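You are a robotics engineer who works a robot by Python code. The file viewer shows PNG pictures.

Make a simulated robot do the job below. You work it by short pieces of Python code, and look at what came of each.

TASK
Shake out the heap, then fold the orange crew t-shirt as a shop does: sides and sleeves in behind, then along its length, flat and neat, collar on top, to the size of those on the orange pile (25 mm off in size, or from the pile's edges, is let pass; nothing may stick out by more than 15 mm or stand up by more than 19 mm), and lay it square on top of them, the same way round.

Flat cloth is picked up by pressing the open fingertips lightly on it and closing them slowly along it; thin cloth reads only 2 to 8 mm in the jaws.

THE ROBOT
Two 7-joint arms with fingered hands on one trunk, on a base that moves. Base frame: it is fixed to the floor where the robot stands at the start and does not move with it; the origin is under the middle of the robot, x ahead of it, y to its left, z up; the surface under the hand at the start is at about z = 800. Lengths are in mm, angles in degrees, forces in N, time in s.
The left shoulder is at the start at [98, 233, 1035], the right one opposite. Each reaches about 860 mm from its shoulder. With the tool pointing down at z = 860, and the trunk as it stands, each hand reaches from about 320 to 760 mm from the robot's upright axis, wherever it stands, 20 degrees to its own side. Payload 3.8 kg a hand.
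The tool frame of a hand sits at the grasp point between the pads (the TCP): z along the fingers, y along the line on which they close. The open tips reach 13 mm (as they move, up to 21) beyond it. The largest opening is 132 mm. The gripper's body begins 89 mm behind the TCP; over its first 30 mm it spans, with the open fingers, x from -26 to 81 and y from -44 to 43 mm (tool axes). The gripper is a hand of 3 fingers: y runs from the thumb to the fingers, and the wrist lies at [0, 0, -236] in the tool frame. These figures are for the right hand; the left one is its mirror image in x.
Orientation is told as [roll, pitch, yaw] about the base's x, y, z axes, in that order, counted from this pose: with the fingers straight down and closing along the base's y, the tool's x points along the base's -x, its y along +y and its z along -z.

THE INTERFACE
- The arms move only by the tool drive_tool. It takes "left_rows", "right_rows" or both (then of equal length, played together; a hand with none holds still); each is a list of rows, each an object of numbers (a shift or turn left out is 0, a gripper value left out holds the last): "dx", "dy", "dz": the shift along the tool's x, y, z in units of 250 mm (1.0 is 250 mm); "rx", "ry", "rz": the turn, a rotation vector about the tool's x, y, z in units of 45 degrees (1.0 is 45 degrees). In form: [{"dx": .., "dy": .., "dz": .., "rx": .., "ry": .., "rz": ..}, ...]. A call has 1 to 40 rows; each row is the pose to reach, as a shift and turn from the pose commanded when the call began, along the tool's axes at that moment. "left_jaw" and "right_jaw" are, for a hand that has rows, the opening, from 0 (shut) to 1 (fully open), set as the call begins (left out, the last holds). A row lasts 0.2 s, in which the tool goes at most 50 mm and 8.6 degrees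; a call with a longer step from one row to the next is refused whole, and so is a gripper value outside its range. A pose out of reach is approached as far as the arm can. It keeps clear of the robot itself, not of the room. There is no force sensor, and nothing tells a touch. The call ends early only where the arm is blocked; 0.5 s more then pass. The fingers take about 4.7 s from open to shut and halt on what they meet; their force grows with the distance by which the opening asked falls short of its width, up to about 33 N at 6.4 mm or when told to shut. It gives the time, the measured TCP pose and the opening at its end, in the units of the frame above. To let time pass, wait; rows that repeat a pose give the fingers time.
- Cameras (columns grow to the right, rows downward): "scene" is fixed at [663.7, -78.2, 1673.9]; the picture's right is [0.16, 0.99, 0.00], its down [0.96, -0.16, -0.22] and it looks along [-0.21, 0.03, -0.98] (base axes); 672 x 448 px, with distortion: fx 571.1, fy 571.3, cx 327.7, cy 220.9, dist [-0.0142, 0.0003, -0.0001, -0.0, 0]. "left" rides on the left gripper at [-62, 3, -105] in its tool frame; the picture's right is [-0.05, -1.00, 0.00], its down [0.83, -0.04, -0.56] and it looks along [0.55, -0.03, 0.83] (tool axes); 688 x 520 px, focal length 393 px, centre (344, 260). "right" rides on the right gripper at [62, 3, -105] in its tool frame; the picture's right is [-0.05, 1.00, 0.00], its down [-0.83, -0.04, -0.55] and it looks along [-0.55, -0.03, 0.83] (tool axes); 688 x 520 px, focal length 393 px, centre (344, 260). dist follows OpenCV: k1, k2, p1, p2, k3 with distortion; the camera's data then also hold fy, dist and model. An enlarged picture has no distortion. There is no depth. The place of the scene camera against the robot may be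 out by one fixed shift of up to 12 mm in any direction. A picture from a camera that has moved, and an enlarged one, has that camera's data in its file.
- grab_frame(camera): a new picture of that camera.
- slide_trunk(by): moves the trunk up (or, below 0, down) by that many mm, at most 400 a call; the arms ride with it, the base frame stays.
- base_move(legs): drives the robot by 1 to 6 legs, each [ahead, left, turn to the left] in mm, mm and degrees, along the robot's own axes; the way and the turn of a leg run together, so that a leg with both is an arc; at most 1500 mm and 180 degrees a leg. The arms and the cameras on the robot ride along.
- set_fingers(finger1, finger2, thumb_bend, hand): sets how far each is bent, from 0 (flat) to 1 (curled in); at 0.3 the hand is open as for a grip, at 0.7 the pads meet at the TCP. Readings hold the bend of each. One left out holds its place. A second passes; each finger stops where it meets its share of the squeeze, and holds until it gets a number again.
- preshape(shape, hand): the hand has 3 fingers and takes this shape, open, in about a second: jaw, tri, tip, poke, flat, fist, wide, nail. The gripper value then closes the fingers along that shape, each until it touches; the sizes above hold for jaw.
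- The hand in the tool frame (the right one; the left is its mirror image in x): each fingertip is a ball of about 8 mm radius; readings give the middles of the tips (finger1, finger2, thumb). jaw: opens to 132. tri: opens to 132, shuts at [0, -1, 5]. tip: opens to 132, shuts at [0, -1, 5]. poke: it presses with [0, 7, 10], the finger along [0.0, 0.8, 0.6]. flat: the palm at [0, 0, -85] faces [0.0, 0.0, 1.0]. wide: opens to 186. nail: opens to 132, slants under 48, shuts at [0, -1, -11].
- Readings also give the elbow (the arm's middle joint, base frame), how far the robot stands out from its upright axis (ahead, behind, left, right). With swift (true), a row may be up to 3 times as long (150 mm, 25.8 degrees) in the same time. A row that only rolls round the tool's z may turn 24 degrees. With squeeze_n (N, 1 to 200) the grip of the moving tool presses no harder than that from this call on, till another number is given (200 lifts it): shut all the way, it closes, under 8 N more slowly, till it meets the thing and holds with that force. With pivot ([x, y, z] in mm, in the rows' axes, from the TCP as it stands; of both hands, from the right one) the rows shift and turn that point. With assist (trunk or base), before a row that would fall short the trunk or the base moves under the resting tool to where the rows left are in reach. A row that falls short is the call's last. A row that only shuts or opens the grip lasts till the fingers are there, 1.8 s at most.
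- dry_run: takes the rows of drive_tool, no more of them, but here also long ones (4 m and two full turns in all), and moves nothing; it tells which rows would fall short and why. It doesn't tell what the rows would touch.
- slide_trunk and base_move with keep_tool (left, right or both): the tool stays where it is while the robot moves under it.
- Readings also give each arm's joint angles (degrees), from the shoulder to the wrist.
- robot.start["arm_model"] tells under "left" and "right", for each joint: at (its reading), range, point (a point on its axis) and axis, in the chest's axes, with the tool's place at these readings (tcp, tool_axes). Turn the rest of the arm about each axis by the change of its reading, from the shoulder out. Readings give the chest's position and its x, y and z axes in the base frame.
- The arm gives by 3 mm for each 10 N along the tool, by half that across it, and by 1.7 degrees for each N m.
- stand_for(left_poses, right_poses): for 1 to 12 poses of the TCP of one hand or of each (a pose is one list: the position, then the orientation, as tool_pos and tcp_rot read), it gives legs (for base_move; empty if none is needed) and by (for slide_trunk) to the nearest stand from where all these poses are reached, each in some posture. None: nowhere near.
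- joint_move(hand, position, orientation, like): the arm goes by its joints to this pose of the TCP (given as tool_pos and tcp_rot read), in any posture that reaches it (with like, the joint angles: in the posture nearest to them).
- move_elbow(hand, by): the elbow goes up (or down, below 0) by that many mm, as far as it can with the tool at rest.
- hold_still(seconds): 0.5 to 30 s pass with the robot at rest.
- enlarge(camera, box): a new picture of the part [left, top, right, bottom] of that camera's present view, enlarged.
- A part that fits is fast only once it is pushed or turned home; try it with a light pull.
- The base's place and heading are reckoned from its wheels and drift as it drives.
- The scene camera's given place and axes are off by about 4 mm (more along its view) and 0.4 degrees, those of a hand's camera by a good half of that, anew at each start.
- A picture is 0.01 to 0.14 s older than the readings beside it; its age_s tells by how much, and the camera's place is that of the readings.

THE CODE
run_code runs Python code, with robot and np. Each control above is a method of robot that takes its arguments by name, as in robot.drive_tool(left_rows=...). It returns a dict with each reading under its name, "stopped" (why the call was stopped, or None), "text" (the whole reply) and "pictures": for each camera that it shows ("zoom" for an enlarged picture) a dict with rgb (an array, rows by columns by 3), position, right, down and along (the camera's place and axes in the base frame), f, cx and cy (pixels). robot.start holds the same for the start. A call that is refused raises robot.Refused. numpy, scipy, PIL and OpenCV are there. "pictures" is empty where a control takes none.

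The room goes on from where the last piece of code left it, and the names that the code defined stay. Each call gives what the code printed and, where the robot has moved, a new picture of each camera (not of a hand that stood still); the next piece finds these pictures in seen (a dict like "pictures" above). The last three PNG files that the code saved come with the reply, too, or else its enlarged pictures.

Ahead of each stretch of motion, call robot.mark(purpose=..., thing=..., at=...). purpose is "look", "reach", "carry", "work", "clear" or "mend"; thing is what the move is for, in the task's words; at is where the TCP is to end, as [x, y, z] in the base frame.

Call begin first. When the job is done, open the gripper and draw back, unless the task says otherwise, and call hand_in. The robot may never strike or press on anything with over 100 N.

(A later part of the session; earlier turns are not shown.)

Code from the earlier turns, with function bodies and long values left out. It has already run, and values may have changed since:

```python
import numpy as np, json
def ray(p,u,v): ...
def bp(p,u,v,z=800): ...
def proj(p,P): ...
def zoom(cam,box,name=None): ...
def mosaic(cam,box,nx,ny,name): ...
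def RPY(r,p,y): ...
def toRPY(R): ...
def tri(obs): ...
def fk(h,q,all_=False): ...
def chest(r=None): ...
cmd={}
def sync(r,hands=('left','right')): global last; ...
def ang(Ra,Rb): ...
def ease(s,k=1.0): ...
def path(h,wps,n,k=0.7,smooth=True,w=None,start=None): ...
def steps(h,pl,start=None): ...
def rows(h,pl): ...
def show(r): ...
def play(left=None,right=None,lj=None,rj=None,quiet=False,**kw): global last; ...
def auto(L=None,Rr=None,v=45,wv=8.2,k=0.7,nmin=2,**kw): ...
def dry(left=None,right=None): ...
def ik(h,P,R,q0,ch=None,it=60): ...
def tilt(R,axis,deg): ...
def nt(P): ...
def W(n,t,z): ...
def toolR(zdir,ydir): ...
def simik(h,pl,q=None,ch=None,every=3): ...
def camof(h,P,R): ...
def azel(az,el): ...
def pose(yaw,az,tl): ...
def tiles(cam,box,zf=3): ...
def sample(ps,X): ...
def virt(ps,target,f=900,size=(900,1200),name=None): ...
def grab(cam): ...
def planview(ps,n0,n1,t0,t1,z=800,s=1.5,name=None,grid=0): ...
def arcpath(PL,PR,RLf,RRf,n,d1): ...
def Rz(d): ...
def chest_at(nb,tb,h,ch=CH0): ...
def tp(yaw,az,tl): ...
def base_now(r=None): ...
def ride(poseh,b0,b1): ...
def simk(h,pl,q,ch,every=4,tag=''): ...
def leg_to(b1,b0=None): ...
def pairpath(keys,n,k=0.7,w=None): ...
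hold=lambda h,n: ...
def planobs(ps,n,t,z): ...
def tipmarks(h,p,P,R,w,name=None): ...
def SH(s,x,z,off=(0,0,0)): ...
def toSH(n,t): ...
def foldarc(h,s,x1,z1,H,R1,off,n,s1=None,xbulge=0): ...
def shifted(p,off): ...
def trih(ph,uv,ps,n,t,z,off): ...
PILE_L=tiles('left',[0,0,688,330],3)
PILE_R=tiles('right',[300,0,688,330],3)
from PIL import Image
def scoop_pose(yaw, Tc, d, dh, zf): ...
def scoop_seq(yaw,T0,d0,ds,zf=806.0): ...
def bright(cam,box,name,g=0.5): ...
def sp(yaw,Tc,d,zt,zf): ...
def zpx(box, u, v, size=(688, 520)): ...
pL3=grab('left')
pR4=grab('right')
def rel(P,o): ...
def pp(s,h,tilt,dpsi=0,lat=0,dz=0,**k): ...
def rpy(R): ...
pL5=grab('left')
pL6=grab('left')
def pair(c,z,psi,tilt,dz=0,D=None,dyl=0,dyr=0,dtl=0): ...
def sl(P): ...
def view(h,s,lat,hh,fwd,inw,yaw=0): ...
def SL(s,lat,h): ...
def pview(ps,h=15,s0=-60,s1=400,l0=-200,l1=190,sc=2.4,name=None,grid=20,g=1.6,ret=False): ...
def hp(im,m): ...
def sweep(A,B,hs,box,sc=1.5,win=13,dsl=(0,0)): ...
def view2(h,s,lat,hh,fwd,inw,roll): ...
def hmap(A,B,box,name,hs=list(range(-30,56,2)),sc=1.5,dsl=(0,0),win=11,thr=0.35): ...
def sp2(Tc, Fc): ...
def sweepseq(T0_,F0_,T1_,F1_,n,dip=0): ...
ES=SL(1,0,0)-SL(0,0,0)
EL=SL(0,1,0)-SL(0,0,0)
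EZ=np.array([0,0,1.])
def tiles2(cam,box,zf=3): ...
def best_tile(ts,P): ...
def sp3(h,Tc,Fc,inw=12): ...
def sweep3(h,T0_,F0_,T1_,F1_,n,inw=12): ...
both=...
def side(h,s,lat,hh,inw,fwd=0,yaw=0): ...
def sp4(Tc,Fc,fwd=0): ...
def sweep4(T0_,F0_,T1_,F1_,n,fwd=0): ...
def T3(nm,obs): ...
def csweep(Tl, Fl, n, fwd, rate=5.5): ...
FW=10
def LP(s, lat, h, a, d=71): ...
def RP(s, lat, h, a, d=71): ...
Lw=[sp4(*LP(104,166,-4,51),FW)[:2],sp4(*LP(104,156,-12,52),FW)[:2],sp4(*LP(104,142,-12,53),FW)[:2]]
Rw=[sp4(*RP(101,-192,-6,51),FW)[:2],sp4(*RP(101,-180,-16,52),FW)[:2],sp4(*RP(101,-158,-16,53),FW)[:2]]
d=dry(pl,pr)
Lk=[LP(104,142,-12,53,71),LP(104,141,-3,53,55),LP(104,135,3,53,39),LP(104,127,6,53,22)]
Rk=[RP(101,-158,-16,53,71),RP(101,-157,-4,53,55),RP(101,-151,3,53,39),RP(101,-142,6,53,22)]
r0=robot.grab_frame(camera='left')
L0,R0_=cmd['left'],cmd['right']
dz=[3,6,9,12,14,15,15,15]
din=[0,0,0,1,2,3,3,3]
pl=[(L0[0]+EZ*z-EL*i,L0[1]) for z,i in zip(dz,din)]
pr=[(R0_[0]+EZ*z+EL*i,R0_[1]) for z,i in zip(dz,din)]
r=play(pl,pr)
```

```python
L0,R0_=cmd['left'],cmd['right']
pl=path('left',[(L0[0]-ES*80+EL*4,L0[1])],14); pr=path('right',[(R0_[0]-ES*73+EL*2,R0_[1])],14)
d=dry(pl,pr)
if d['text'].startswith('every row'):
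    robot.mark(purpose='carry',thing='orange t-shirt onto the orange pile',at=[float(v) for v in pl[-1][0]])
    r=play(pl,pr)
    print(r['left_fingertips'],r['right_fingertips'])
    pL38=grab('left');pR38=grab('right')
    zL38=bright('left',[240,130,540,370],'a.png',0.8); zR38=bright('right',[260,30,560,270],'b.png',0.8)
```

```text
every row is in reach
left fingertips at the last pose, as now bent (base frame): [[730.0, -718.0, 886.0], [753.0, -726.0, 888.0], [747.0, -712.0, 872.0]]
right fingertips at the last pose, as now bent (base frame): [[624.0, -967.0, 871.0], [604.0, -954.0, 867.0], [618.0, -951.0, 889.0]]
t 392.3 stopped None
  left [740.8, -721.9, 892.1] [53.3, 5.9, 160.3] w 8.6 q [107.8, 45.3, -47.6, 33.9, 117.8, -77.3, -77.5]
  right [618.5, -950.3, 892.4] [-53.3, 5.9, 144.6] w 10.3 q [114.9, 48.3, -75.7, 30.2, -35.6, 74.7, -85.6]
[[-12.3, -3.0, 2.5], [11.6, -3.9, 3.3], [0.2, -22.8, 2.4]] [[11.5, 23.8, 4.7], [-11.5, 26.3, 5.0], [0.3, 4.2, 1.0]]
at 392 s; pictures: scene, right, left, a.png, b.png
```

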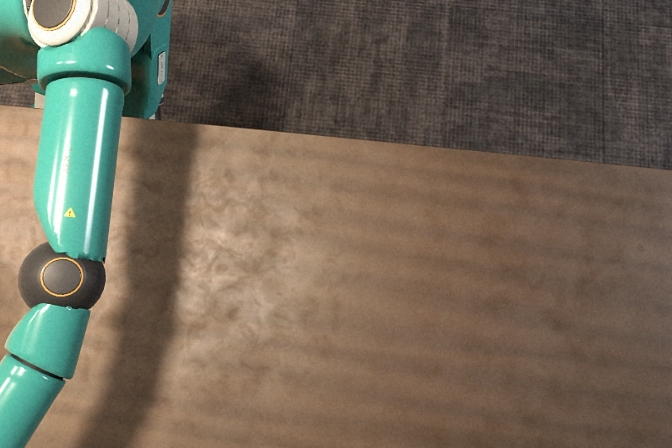

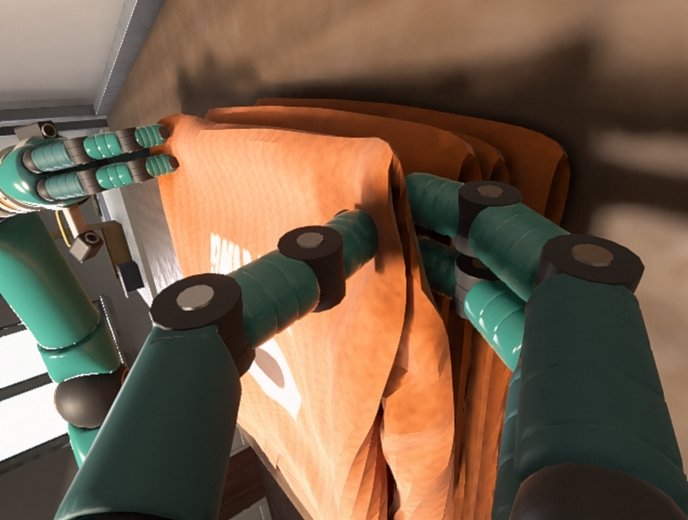

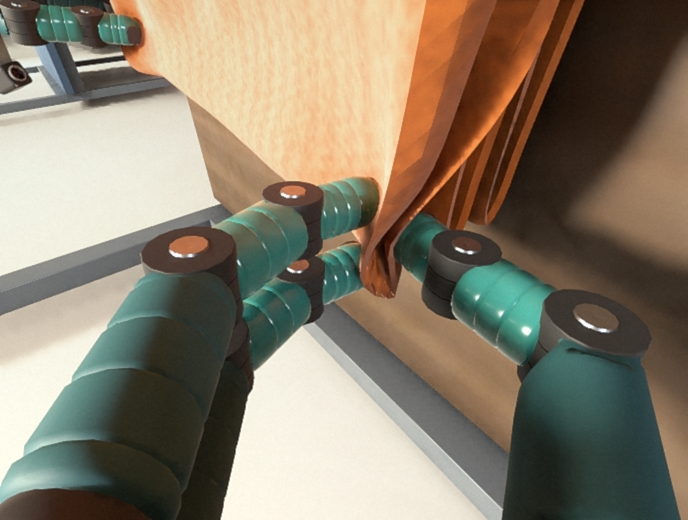

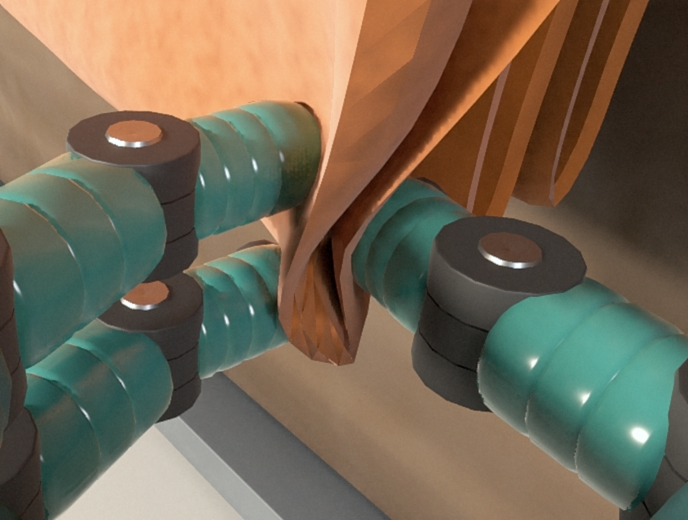

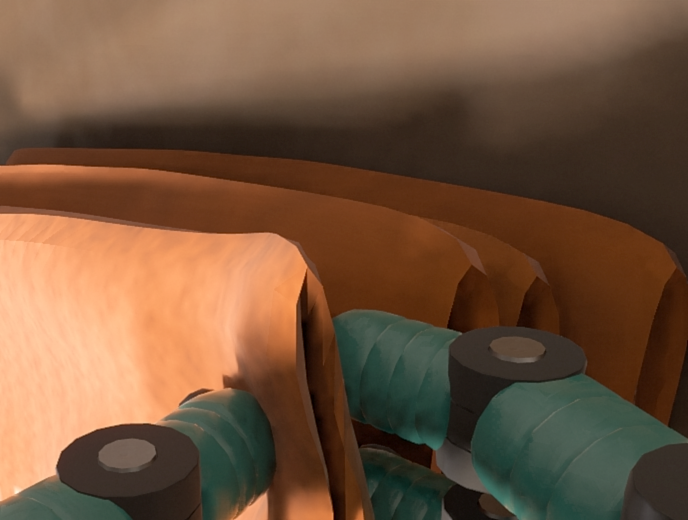

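```python
print(sl(np.array(pR38['position'])).round(1),sl(np.array(pL38['position'])).round(1))
for nm,pts,h in [('shirt',[(392,148),(380,139),(330,135),(280,129),(230,124),(175,116)],20),('pile1',[(470,150),(440,128),(380,115),(320,109),(260,106),(212,108)],-13),('pile2',[(497,152),(470,136)],-30),('pile3',[(564,152),(530,129),(450,112),(350,101),(262,99)],-52)]:
    print(nm,[sl(bp(pR38,u,v,860+h)).round(0) for u,v in pts])
print('L apex',[sl(bp(pL38,385,297,860+h)).round(0) for h in(15,20,25)],'pile3',[sl(bp(pL38,490,224,860+h)).round(0) for h in(-45,-52)])
z=bright('right',[180,260,520,520],'a.png',0.9)
```

```text
[ -15. -227.   99.] [103. 197.  90.]
shirt [array([   2., -142.,   20.]), array([  -0., -137.,   20.]), array([  -0., -111.,   20.]), array([ -0., -75.,  20.]), array([ -0., -21.,  20.]), array([-2., 81., 20.])]
pile1 [array([   6., -144.,  -13.]), array([  -0., -131.,  -13.]), array([  -4., -100.,  -13.]), array([ -6., -56., -13.]), array([ -7.,  11., -13.]), array([ -5.,  97., -13.])]
pile2 [array([   9., -143.,  -30.]), array([   4., -131.,  -30.])]
pile3 [array([  11., -156.,  -52.]), array([   4., -142.,  -52.]), array([  -2., -103.,  -52.]), array([ -7., -29., -52.]), array([ -9.,  88., -52.])]
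L apex [array([ -8., 131.,  15.]), array([ -0., 136.,  20.]), array([  7., 140.,  25.])] pile3 [array([  1., 130., -45.]), array([ -5., 127., -52.])]
at 392 s; pictures: a.png
```

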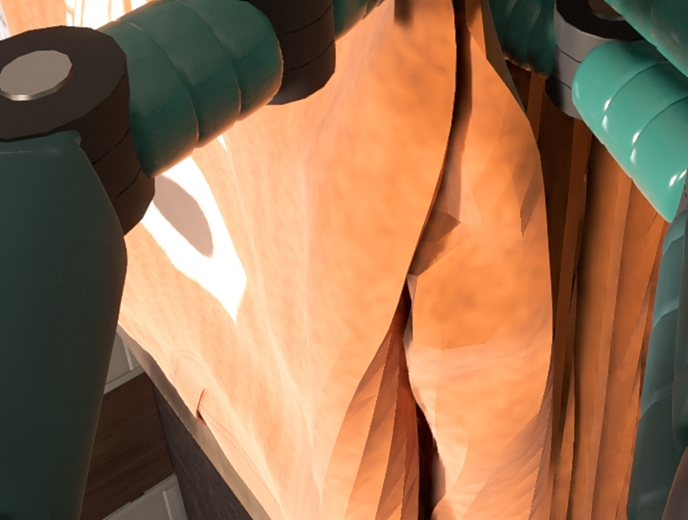

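```python
L0,R0_=cmd['left'],cmd['right']
pl=path('left',[(L0[0]-ES*3-EZ*6,L0[1])],3); pr=path('right',[(R0_[0]-ES*3-EZ*4,R0_[1])],3)
robot.mark(purpose='carry',thing='orange t-shirt onto the orange pile',at=[float(v) for v in pl[-1][0]])
r=play(pl,pr,quiet=True)
L0,R0_=cmd['left'],cmd['right']
Lo=(L0[0]+EL*48+EZ*2,L0[1]); Ro=(R0_[0]-EL*52+EZ*2,R0_[1])
robot.mark(purpose='clear',thing='orange t-shirt',at=[float(v) for v in Lo[0]])
r=play(hold('left',7),hold('right',7),lj=30,rj=33,quiet=True)
print(r['left_fingertips'],r['right_fingertips'])
if r['left_gripper_width']>20 and r['right_gripper_width']>22:
    pl=path('left',[Lo],7); pr=path('right',[Ro],7)
    d=dry(pl,pr)
    if d['text'].startswith('every row'): r=play(pl,pr)
pL39=grab('left');pR39=grab('right')
```

```text
[[-12.5, 21.8, 5.2], [12.2, 23.3, 4.7], [-0.3, -23.9, 3.8]] [[11.5, 23.8, 4.7], [-11.6, 25.0, 3.7], [0.2, -25.4, 3.7]]
right hand would fall short: row 6, 7 (row 6: the arm is stretched; short by 8.0 mm and 0.0 degrees; the last pose is in reach with the trunk moved by -50.0 mm; with assist the robot looks for a place from which the rows are in reach)
left fingertips at the last pose, as now bent (base frame): [[747.0, -693.0, 902.0], [770.0, -701.0, 905.0], [771.0, -671.0, 867.0]]
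right fingertips at the last pose, as now bent (base frame): [[602.0, -1014.0, 869.0], [583.0, -1001.0, 866.0], [606.0, -981.0, 909.0]]
at 396 s; pictures: scene, right, left
```

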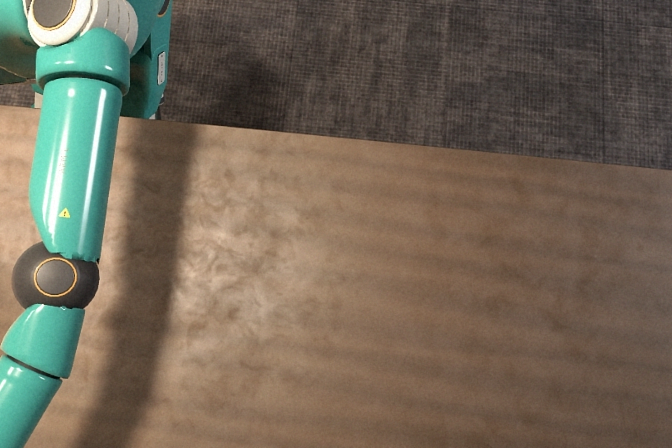

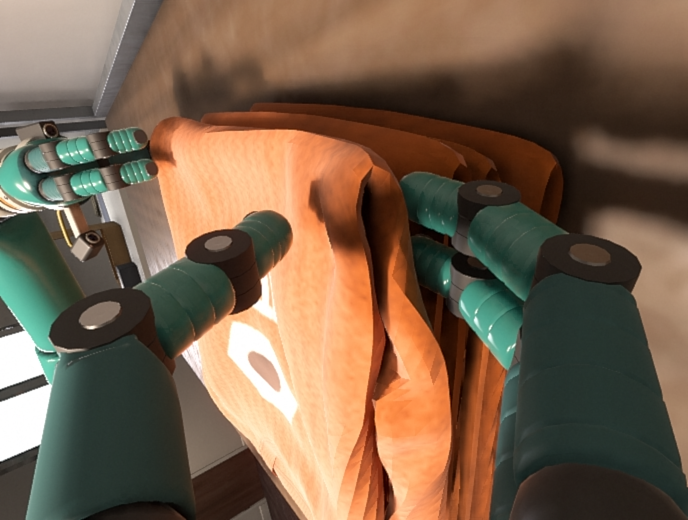

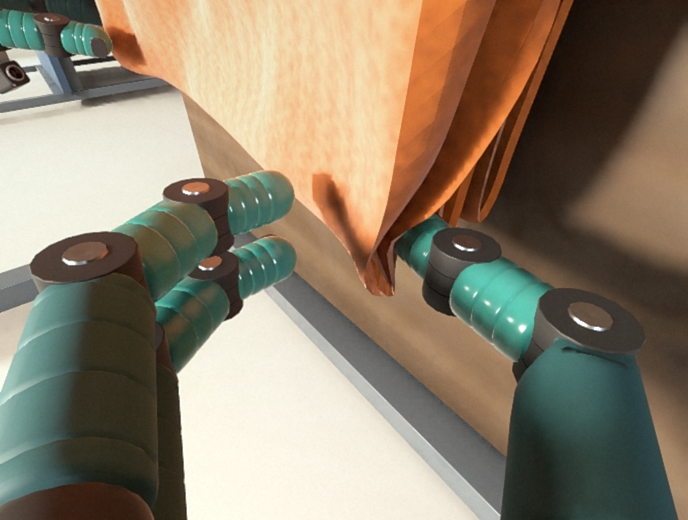

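```python
L0,R0_=cmd['left'],cmd['right']
print(sl(L0[0]).round(1),sl(R0_[0]).round(1))
Lw=[(L0[0]+EL*22,L0[1]),(L0[0]+EL*45+EZ*3+ES*4,L0[1]),side('left',60,185,80,40,10)]
Rw=[sp4(*RP(27,-168,6,52,49),FW)[:2],sp4(*RP(33,-192,12,47,49),FW)[:2],side('right',65,-195,80,38,10)]
pl=path('left',Lw,11,w=[1,0.9,1.4]); pr=path('right',Rw,11,w=[1,0.9,1.4])
print(steps('left',pl),steps('right',pr))
d=dry(pl,pr)
if d['text'].startswith('every row'): r=play(pl,pr)
pL39=grab('left');pR39=grab('right')
```

```text
[ 22. 125.  27.] [  26. -134.   29.]
(np.float64(16.34934778591046), np.float64(3.601899748753053)) (np.float64(14.82673137566727), np.float64(2.7205762448915807))
every row is in reach
left fingertips at the last pose, as now bent (base frame): [[716.0, -666.0, 949.0], [738.0, -676.0, 952.0], [746.0, -639.0, 921.0]]
right fingertips at the last pose, as now bent (base frame): [[562.0, -1009.0, 923.0], [541.0, -997.0, 919.0], [568.0, -967.0, 952.0]]
t 398.3 stopped None
  left [737.6, -652.1, 939.1] [40.1, 7.4, 155.3] w 29.3 q [113.6, 55.8, -54.0, 45.0, 114.0, -85.8, -72.4]
  right [557.5, -988.1, 939.3] [-38.0, 7.9, 149.6] w 33.2 q [123.6, 59.7, -81.7, 44.4, -46.0, 79.9, -79.1]
at 398 s; pictures: scene, right, left
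```

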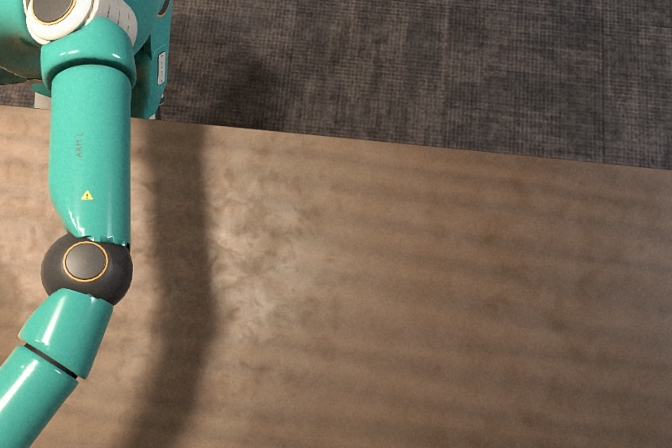

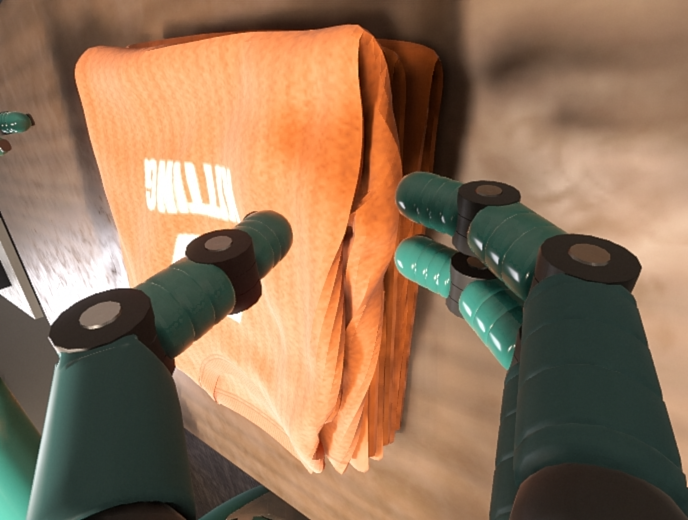

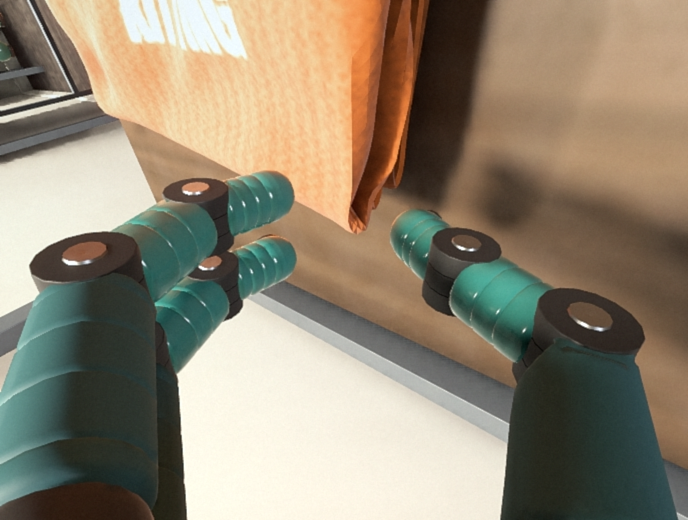

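```python
tR39=tiles('right',[60,10,460,490],3); tL39=tiles('left',[80,0,440,250],3)
VL=view('left',225,112,215,12,24); VR=view('right',225,-126,215,12,24)
pl=path('left',[VL],16); pr=path('right',[VR],16)
print(steps('left',pl),steps('right',pr))
d=dry(pl,pr)
if d['text'].startswith('every row'):
    robot.mark(purpose='clear',thing='orange t-shirt',at=[float(v) for v in VL[0]])
    r=play(pl,pr,lj=120,rj=120)
    tL=tiles('left',[0,0,688,520],3); tR=tiles('right',[0,0,688,520],3)
    tL40,tR40=tL,tR
    both(tL,tR,'pv.png')
```

```text
(np.float64(18.938179517890944), np.float64(7.480286604392361)) (np.float64(18.524674551581594), np.float64(7.795464262630942))
every row is in reach
left fingertips at the last pose, as now bent (base frame): [[572.0, -663.0, 1079.0], [583.0, -644.0, 1070.0], [536.0, -633.0, 1067.0]]
right fingertips at the last pose, as now bent (base frame): [[475.0, -854.0, 1080.0], [466.0, -874.0, 1070.0], [427.0, -839.0, 1066.0]]
t 402.1 stopped None
  left [557.4, -641.7, 1074.6] [11.9, -23.5, -120.2] w 120.1 q [134.9, 69.6, -63.7, 90.8, 114.2, -89.0, 59.4]
  right [447.4, -852.7, 1074.5] [12.0, 23.7, -114.9] w 118.4 q [140.6, 73.9, -73.8, 90.4, -60.4, 85.5, -126.8]
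at 402 s; pictures: scene, right, left, pv.png
```

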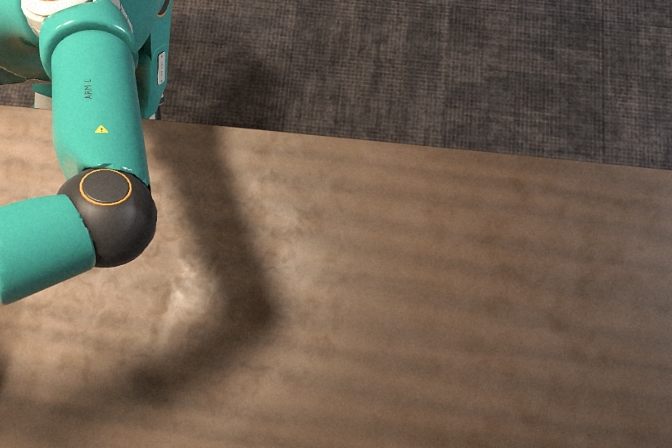

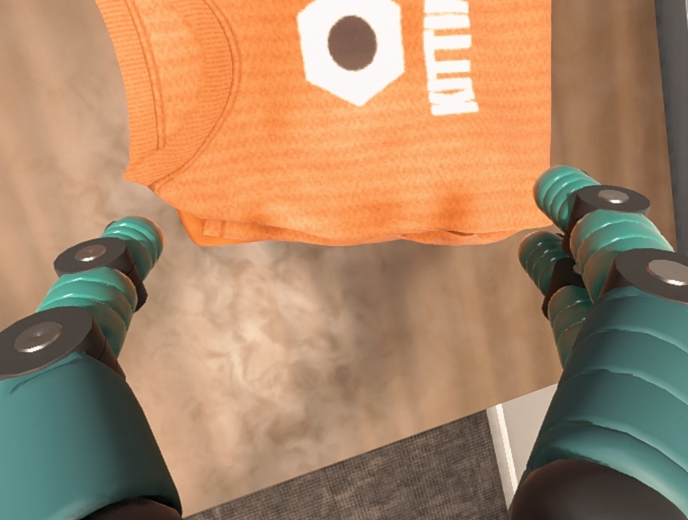

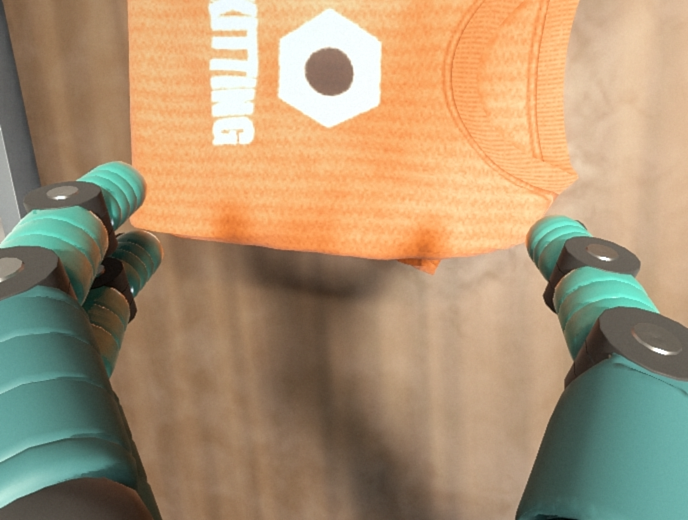

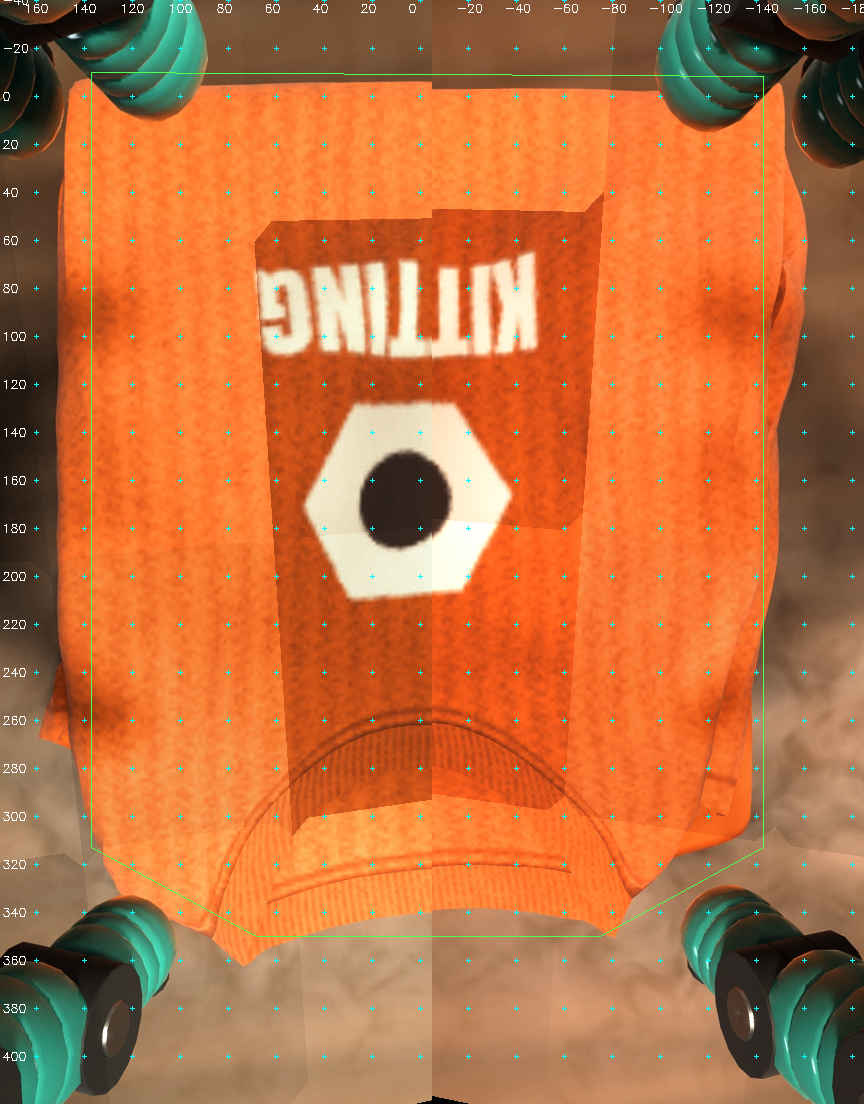

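```python
print(sl(np.array(tL[0]['position'])).round(1),sl(np.array(tR[0]['position'])).round(1))
Hm,Cm=hmap(tL,tR,(-20,380,-180,175),'hm.png',hs=list(range(-24,50,1)),dsl=(4,-7),win=15)
```

```text
[243.  97. 334.] [ 244. -112.  334.]
at 402 s; pictures: none, as the robot has not moved
```

View hm.png

```text
The path hm.png is not an absolute path, it should start with `/`. Maybe you meant /hm.png?
```

```python
import os
print(os.path.abspath('hm.png'))
im=Image.open('hm.png'); print(im.size); im.crop((0,0,im.size[0]//2,im.size[1])).save('a.png')
```

```text
/workdir/runs/start0/hm.png
(2132, 1200)
at 402 s; pictures: a.png
```

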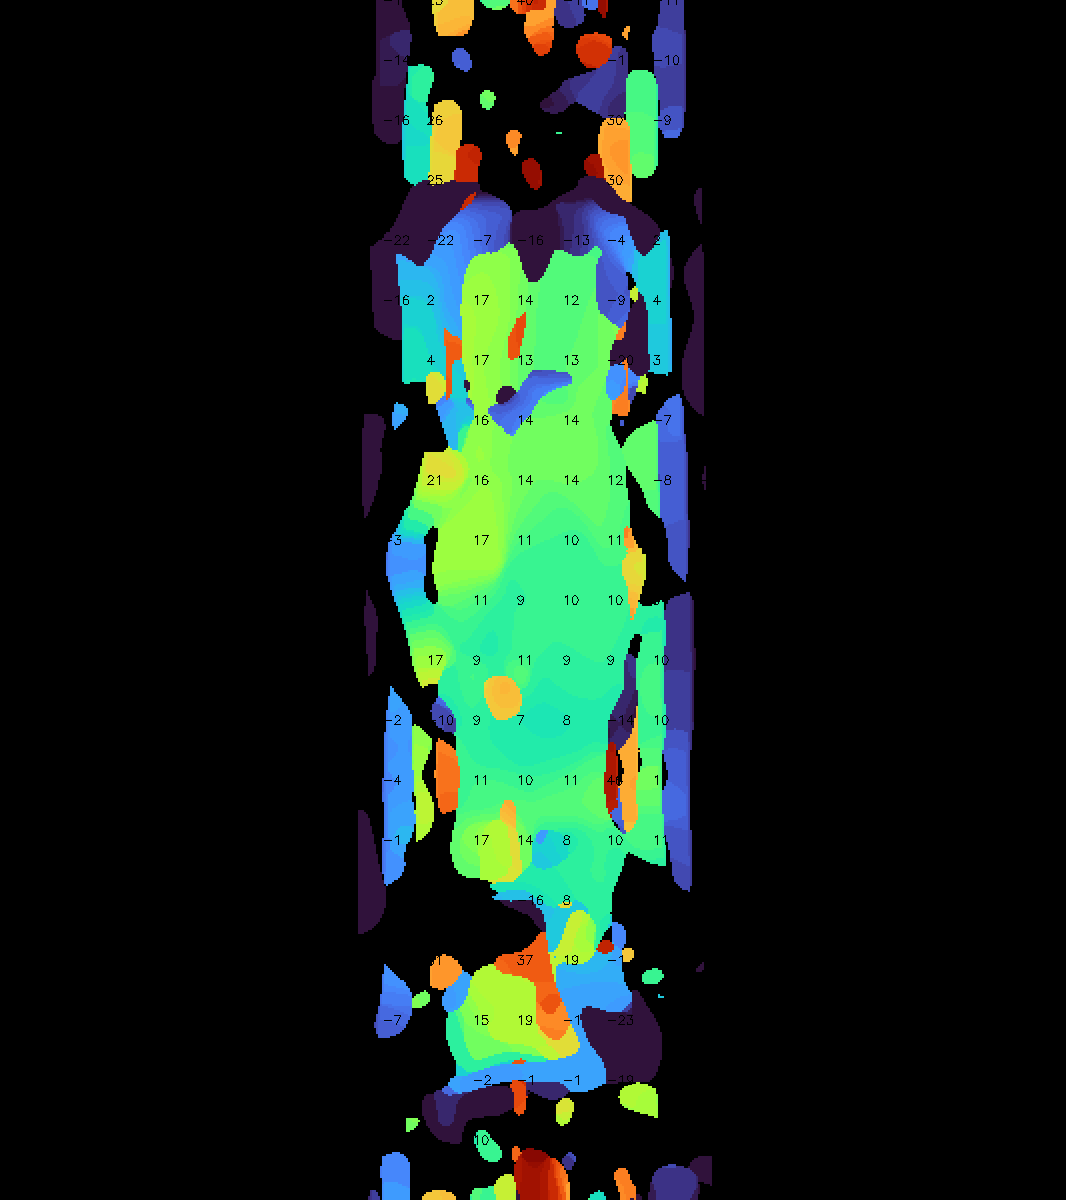

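```python
Hm,Cm=hmap(tR40,tR39,(-20,360,-180,20),'a.png',hs=list(range(-16,46,1)),win=17,thr=0.25)
Hm2,Cm2=hmap(tL40,tL39,(-20,140,0,175),'b.png',hs=list(range(-16,46,1)),win=17,thr=0.25)
Image.open('a.png').save('a.png'); Image.open('b.png').save('b.png')
```

```text
at 402 s; pictures: a.png, b.png
```

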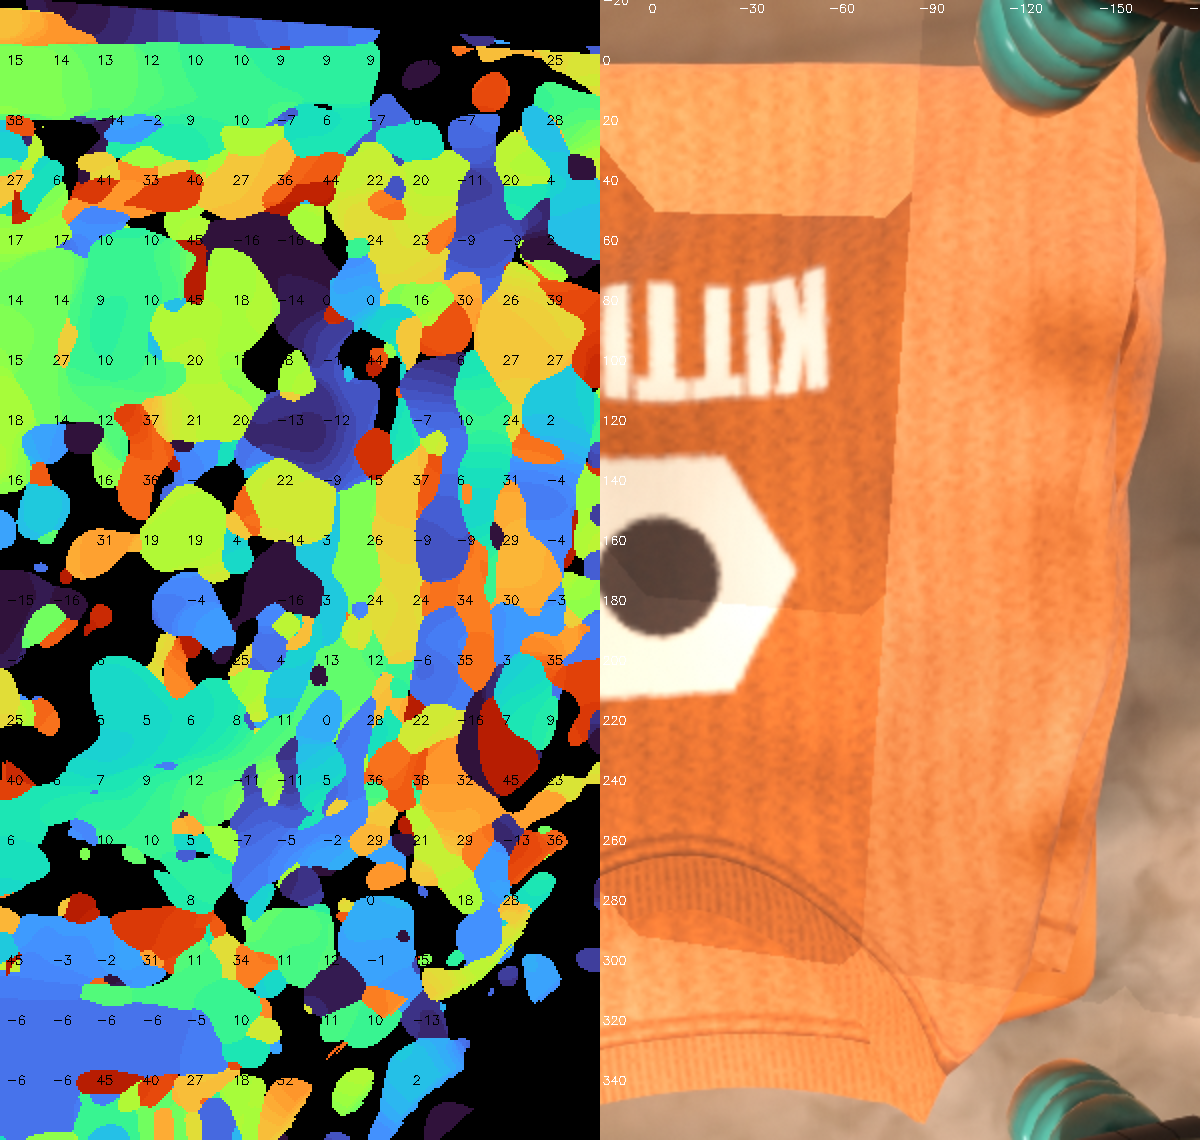

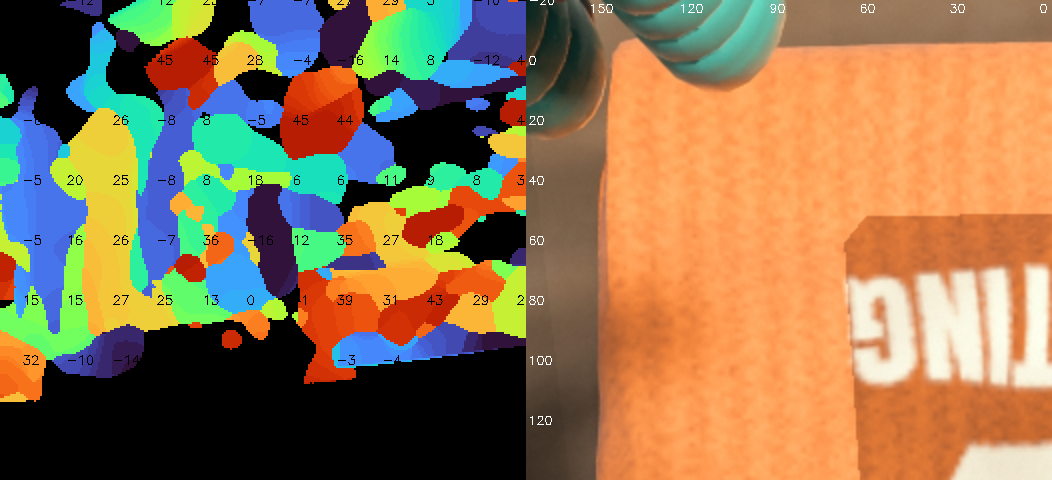

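```python
def ispic(p): return isinstance(p,dict) and 'rgb' in p and 'position' in p
out=[]
for k,v in list(globals().items()):
    p=v if ispic(v) else (v[0] if isinstance(v,list) and len(v) and ispic(v[0]) else None)
    if p is None: continue
    c=sl(np.array(p['position']))
    if -150<c[0]<700 and abs(c[1])<450: out.append((k,len(v) if isinstance(v,list) else 0,c.round(0).tolist(),round(p['f'])))
for o in out: print(o)
```

```text
('p', 0, [189.0, -270.0, 167.0], 393)
('a', 0, [311.0, 242.0, 145.0], 1362)
('b', 0, [189.0, -270.0, 167.0], 1351)
('tl', 4, [224.0, 283.0, 130.0], 1179)
('pa', 0, [351.0, 165.0, 87.0], 393)
('pb', 0, [184.0, 313.0, 138.0], 393)
('tr5', 6, [194.0, 392.0, 278.0], 1179)
('R5', 0, [194.0, 392.0, 278.0], 393)
('tl9', 9, [496.0, 287.0, 268.0], 1571)
('tr9', 6, [152.0, 217.0, 278.0], 2356)
('V9', 0, [152.0, 217.0, 278.0], 2400)
('tr', 4, [326.0, 264.0, 130.0], 1179)
('za', 0, [396.0, 258.0, 136.0], 888)
('zb', 0, [225.0, 425.0, 136.0], 888)
('z', 0, [-15.0, -227.0, 99.0], 786)
('V10', 0, [366.0, 270.0, 205.0], 1700)
('tr2', 6, [366.0, 270.0, 205.0], 1964)
('V11', 0, [366.0, 270.0, 205.0], 1700)
('tl_', 8, [265.0, 317.0, 186.0], 1571)
('tr3', 4, [493.0, 213.0, 205.0], 2356)
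('V12', 0, [493.0, 213.0, 205.0], 2500)
('V14', 0, [205.0, 371.0, 206.0], 1500)
('trp', 6, [205.0, 371.0, 206.0], 1571)
('PILE_L', 12, [242.0, 193.0, 186.0], 1179)
('PILE_R', 6, [313.0, 193.0, 195.0], 1179)
('pl_', 0, [209.0, 407.0, 109.0], 393)
('pr_', 0, [391.0, 230.0, 92.0], 393)
('pL', 0, [311.0, 242.0, 145.0], 393)
('pR', 0, [189.0, -270.0, 167.0], 393)
('pLa', 0, [241.0, 296.0, 69.0], 393)
('pL2', 0, [235.0, 279.0, 64.0], 393)
('z2', 0, [235.0, 279.0, 64.0], 730)
('pLb', 0, [241.0, 277.0, 57.0], 393)
('pLc', 0, [241.0, 277.0, 57.0], 393)
('z3', 0, [249.0, 281.0, 50.0], 851)
('pLd', 0, [241.0, 277.0, 57.0], 393)
('pLe', 0, [249.0, 284.0, 57.0], 393)
('pL3', 0, [260.0, 321.0, 358.0], 393)
('pR3', 0, [339.0, 271.0, 350.0], 393)
('zR', 0, [282.0, -104.0, 335.0], 1362)
('zL', 0, [281.0, 91.0, 334.0], 1513)
('pL4', 0, [293.0, 288.0, 418.0], 393)
('pR4', 0, [351.0, 218.0, 405.0], 393)
('pL5', 0, [344.0, 175.0, 411.0], 393)
('pR5', 0, [350.0, 83.0, 409.0], 393)
('pL6', 0, [348.0, 45.0, 411.0], 393)
('pR6', 0, [336.0, -47.0, 409.0], 393)
('pL7', 0, [75.0, 60.0, 362.0], 393)
('pR7', 0, [75.0, -33.0, 372.0], 393)
('pL8', 0, [340.0, 30.0, 116.0], 393)
('pR8', 0, [324.0, -60.0, 129.0], 393)
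('pL9', 0, [380.0, 36.0, 82.0], 393)
('pR9', 0, [359.0, -59.0, 102.0], 393)
('pL10', 0, [436.0, 35.0, 98.0], 393)
('pR10', 0, [414.0, -58.0, 112.0], 393)
('pL11', 0, [281.0, 91.0, 334.0], 393)
('pR11', 0, [282.0, -104.0, 335.0], 393)
('tL11', 6, [281.0, 91.0, 334.0], 1179)
('tR11', 6, [282.0, -104.0, 335.0], 1179)
('pL12', 0, [280.0, 244.0, 219.0], 393)
('pR12', 0, [215.0, -262.0, 226.0], 393)
('zR1', 0, [215.0, -262.0, 226.0], 965)
('zR2', 0, [215.0, -262.0, 226.0], 901)
('zL1', 0, [280.0, 244.0, 219.0], 1075)
('zL2', 0, [280.0, 244.0, 219.0], 1021)
('tL12', 6, [280.0, 244.0, 219.0], 1179)
('tR12', 6, [215.0, -262.0, 226.0], 1179)
('pL13', 0, [321.0, 50.0, 173.0], 393)
('pR13', 0, [320.0, -40.0, 169.0], 393)
('zL3', 0, [321.0, 50.0, 173.0], 1021)
('zR3', 0, [320.0, -40.0, 169.0], 1021)
('zL4', 0, [311.0, 51.0, 114.0], 965)
('zR4', 0, [315.0, -44.0, 113.0], 965)
('pL14', 0, [346.0, 49.0, 118.0], 393)
('pR14', 0, [351.0, -46.0, 116.0], 393)
('pL15', 0, [394.0, 50.0, 123.0], 393)
('pR15', 0, [398.0, -47.0, 123.0], 393)
('pL16', 0, [253.0, 97.0, 334.0], 393)
('pR16', 0, [254.0, -111.0, 334.0], 393)
('tL16', 6, [253.0, 97.0, 334.0], 1179)
('tR16', 6, [254.0, -111.0, 334.0], 1179)
('pL17', 0, [382.0, 47.0, 172.0], 393)
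('pR17', 0, [383.0, -33.0, 173.0], 393)
('zL5', 0, [382.0, 47.0, 172.0], 1075)
('zR5', 0, [383.0, -33.0, 173.0], 928)
('pL18', 0, [377.0, 40.0, 150.0], 393)
('pR18', 0, [388.0, -30.0, 153.0], 393)
('pL19', 0, [399.0, 42.0, 168.0], 393)
('pR19', 0, [416.0, -34.0, 144.0], 393)
('b2', 0, [433.0, -35.0, 133.0], 888)
('pR20', 0, [433.0, -35.0, 133.0], 393)
('pL21', 0, [400.0, 42.0, 168.0], 393)
('pR21', 0, [410.0, -35.0, 135.0], 393)
('pL22', 0, [396.0, 34.0, 207.0], 393)
('pR22', 0, [407.0, -38.0, 208.0], 393)
('pL23', 0, [406.0, 36.0, 126.0], 393)
('pR23', 0, [416.0, -38.0, 127.0], 393)
('pL24', 0, [281.0, 97.0, 334.0], 393)
('pR24', 0, [280.0, -112.0, 335.0], 393)
('tL24', 6, [281.0, 97.0, 334.0], 1179)
('tR24', 6, [280.0, -112.0, 335.0], 1179)
('zL6', 0, [281.0, 97.0, 334.0], 1126)
('zR6', 0, [280.0, -112.0, 335.0], 1228)
('zc', 0, [280.0, -112.0, 335.0], 1202)
('pL25', 0, [349.0, 201.0, 156.0], 393)
('pR25', 0, [231.0, -210.0, 169.0], 393)
('tL25', 6, [349.0, 201.0, 156.0], 1179)
('tR25', 6, [231.0, -210.0, 169.0], 1179)
('vl', 0, [349.0, 201.0, 156.0], 900)
('vr', 0, [231.0, -210.0, 169.0], 900)
('pL26', 0, [365.0, 173.0, 127.0], 393)
('pR26', 0, [220.0, -155.0, 112.0], 393)
('pL27', 0, [391.0, 178.0, 148.0], 393)
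('pR27', 0, [267.0, -189.0, 145.0], 393)
('pL28', 0, [399.0, 189.0, 168.0], 393)
('pR28', 0, [270.0, -192.0, 164.0], 393)
('pL29', 0, [374.0, 192.0, 230.0], 393)
('pR29', 0, [240.0, -193.0, 226.0], 393)
('pL30', 0, [409.0, 192.0, 96.0], 393)
('pR30', 0, [281.0, -213.0, 96.0], 393)
('pL31', 0, [425.0, 193.0, 96.0], 393)
('pR31', 0, [290.0, -214.0, 95.0], 393)
('pL32', 0, [311.0, 242.0, 145.0], 393)
('pR32', 0, [189.0, -270.0, 167.0], 393)
('pL33', 0, [263.0, 253.0, 146.0], 393)
('pR33', 0, [141.0, -259.0, 167.0], 393)
('zL33', 0, [263.0, 253.0, 146.0], 1202)
('pL34', 0, [181.0, 246.0, 121.0], 393)
('pR34', 0, [58.0, -275.0, 135.0], 393)
('zL34', 0, [181.0, 246.0, 121.0], 756)
('zR34', 0, [58.0, -275.0, 135.0], 786)
('pL35', 0, [183.0, 196.0, 77.0], 393)
('pR35', 0, [58.0, -235.0, 82.0], 393)
('zL35', 0, [183.0, 196.0, 77.0], 888)
('zR35', 0, [58.0, -235.0, 82.0], 786)
('pL36', 0, [183.0, 197.0, 75.0], 393)
('pR36', 0, [58.0, -233.0, 84.0], 393)
('zL36', 0, [183.0, 197.0, 76.0], 851)
('zR36', 0, [58.0, -232.0, 84.0], 851)
('pL37', 0, [183.0, 193.0, 90.0], 393)
('pR37', 0, [58.0, -229.0, 99.0], 393)
('zL37', 0, [183.0, 193.0, 90.0], 851)
('zR37', 0, [58.0, -229.0, 99.0], 851)
('pL38', 0, [103.0, 197.0, 90.0], 393)
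('pR38', 0, [-15.0, -227.0, 99.0], 393)
('zL38', 0, [103.0, 197.0, 90.0], 851)
('zR38', 0, [-15.0, -227.0, 99.0], 851)
('pL39', 0, [134.0, 247.0, 152.0], 393)
('pR39', 0, [18.0, -265.0, 168.0], 393)
('tR39', 6, [18.0, -265.0, 168.0], 1179)
('tL39', 4, [134.0, 247.0, 152.0], 1179)
('tL', 16, [243.0, 97.0, 334.0], 1179)
('tR', 16, [244.0, -112.0, 334.0], 1179)
('tL40', 16, [243.0, 97.0, 334.0], 1179)
('tR40', 16, [244.0, -112.0, 334.0], 1179)
at 402 s; pictures: none, as the robot has not moved
```

```python
A=pview(PILE_L,-10,-40,380,-190,170,2.0,'a.png',g=1.2); B=pview(PILE_R,-10,-40,380,-190,170,2.0,'b.png',g=1.2)
C=pview([pL6],-10,-40,380,-190,170,2.0,'c.png',g=1.2); D=pview([pL5],-10,-40,380,-190,170,2.0,'c.png',g=1.2)
Image.fromarray(np.hstack([A,B])).save('a.png'); Image.fromarray(np.hstack([C,D])).save('b.png')
Image.fromarray(np.hstack([pview([pL3],-10,-40,380,-190,170,2.0,'c.png',g=1.2),pview([pR4],-10,-40,380,-190,170,2.0,'c.png',g=1.2)])).save('c.png')
```

```text
at 402 s; pictures: a.png, b.png, c.png
```

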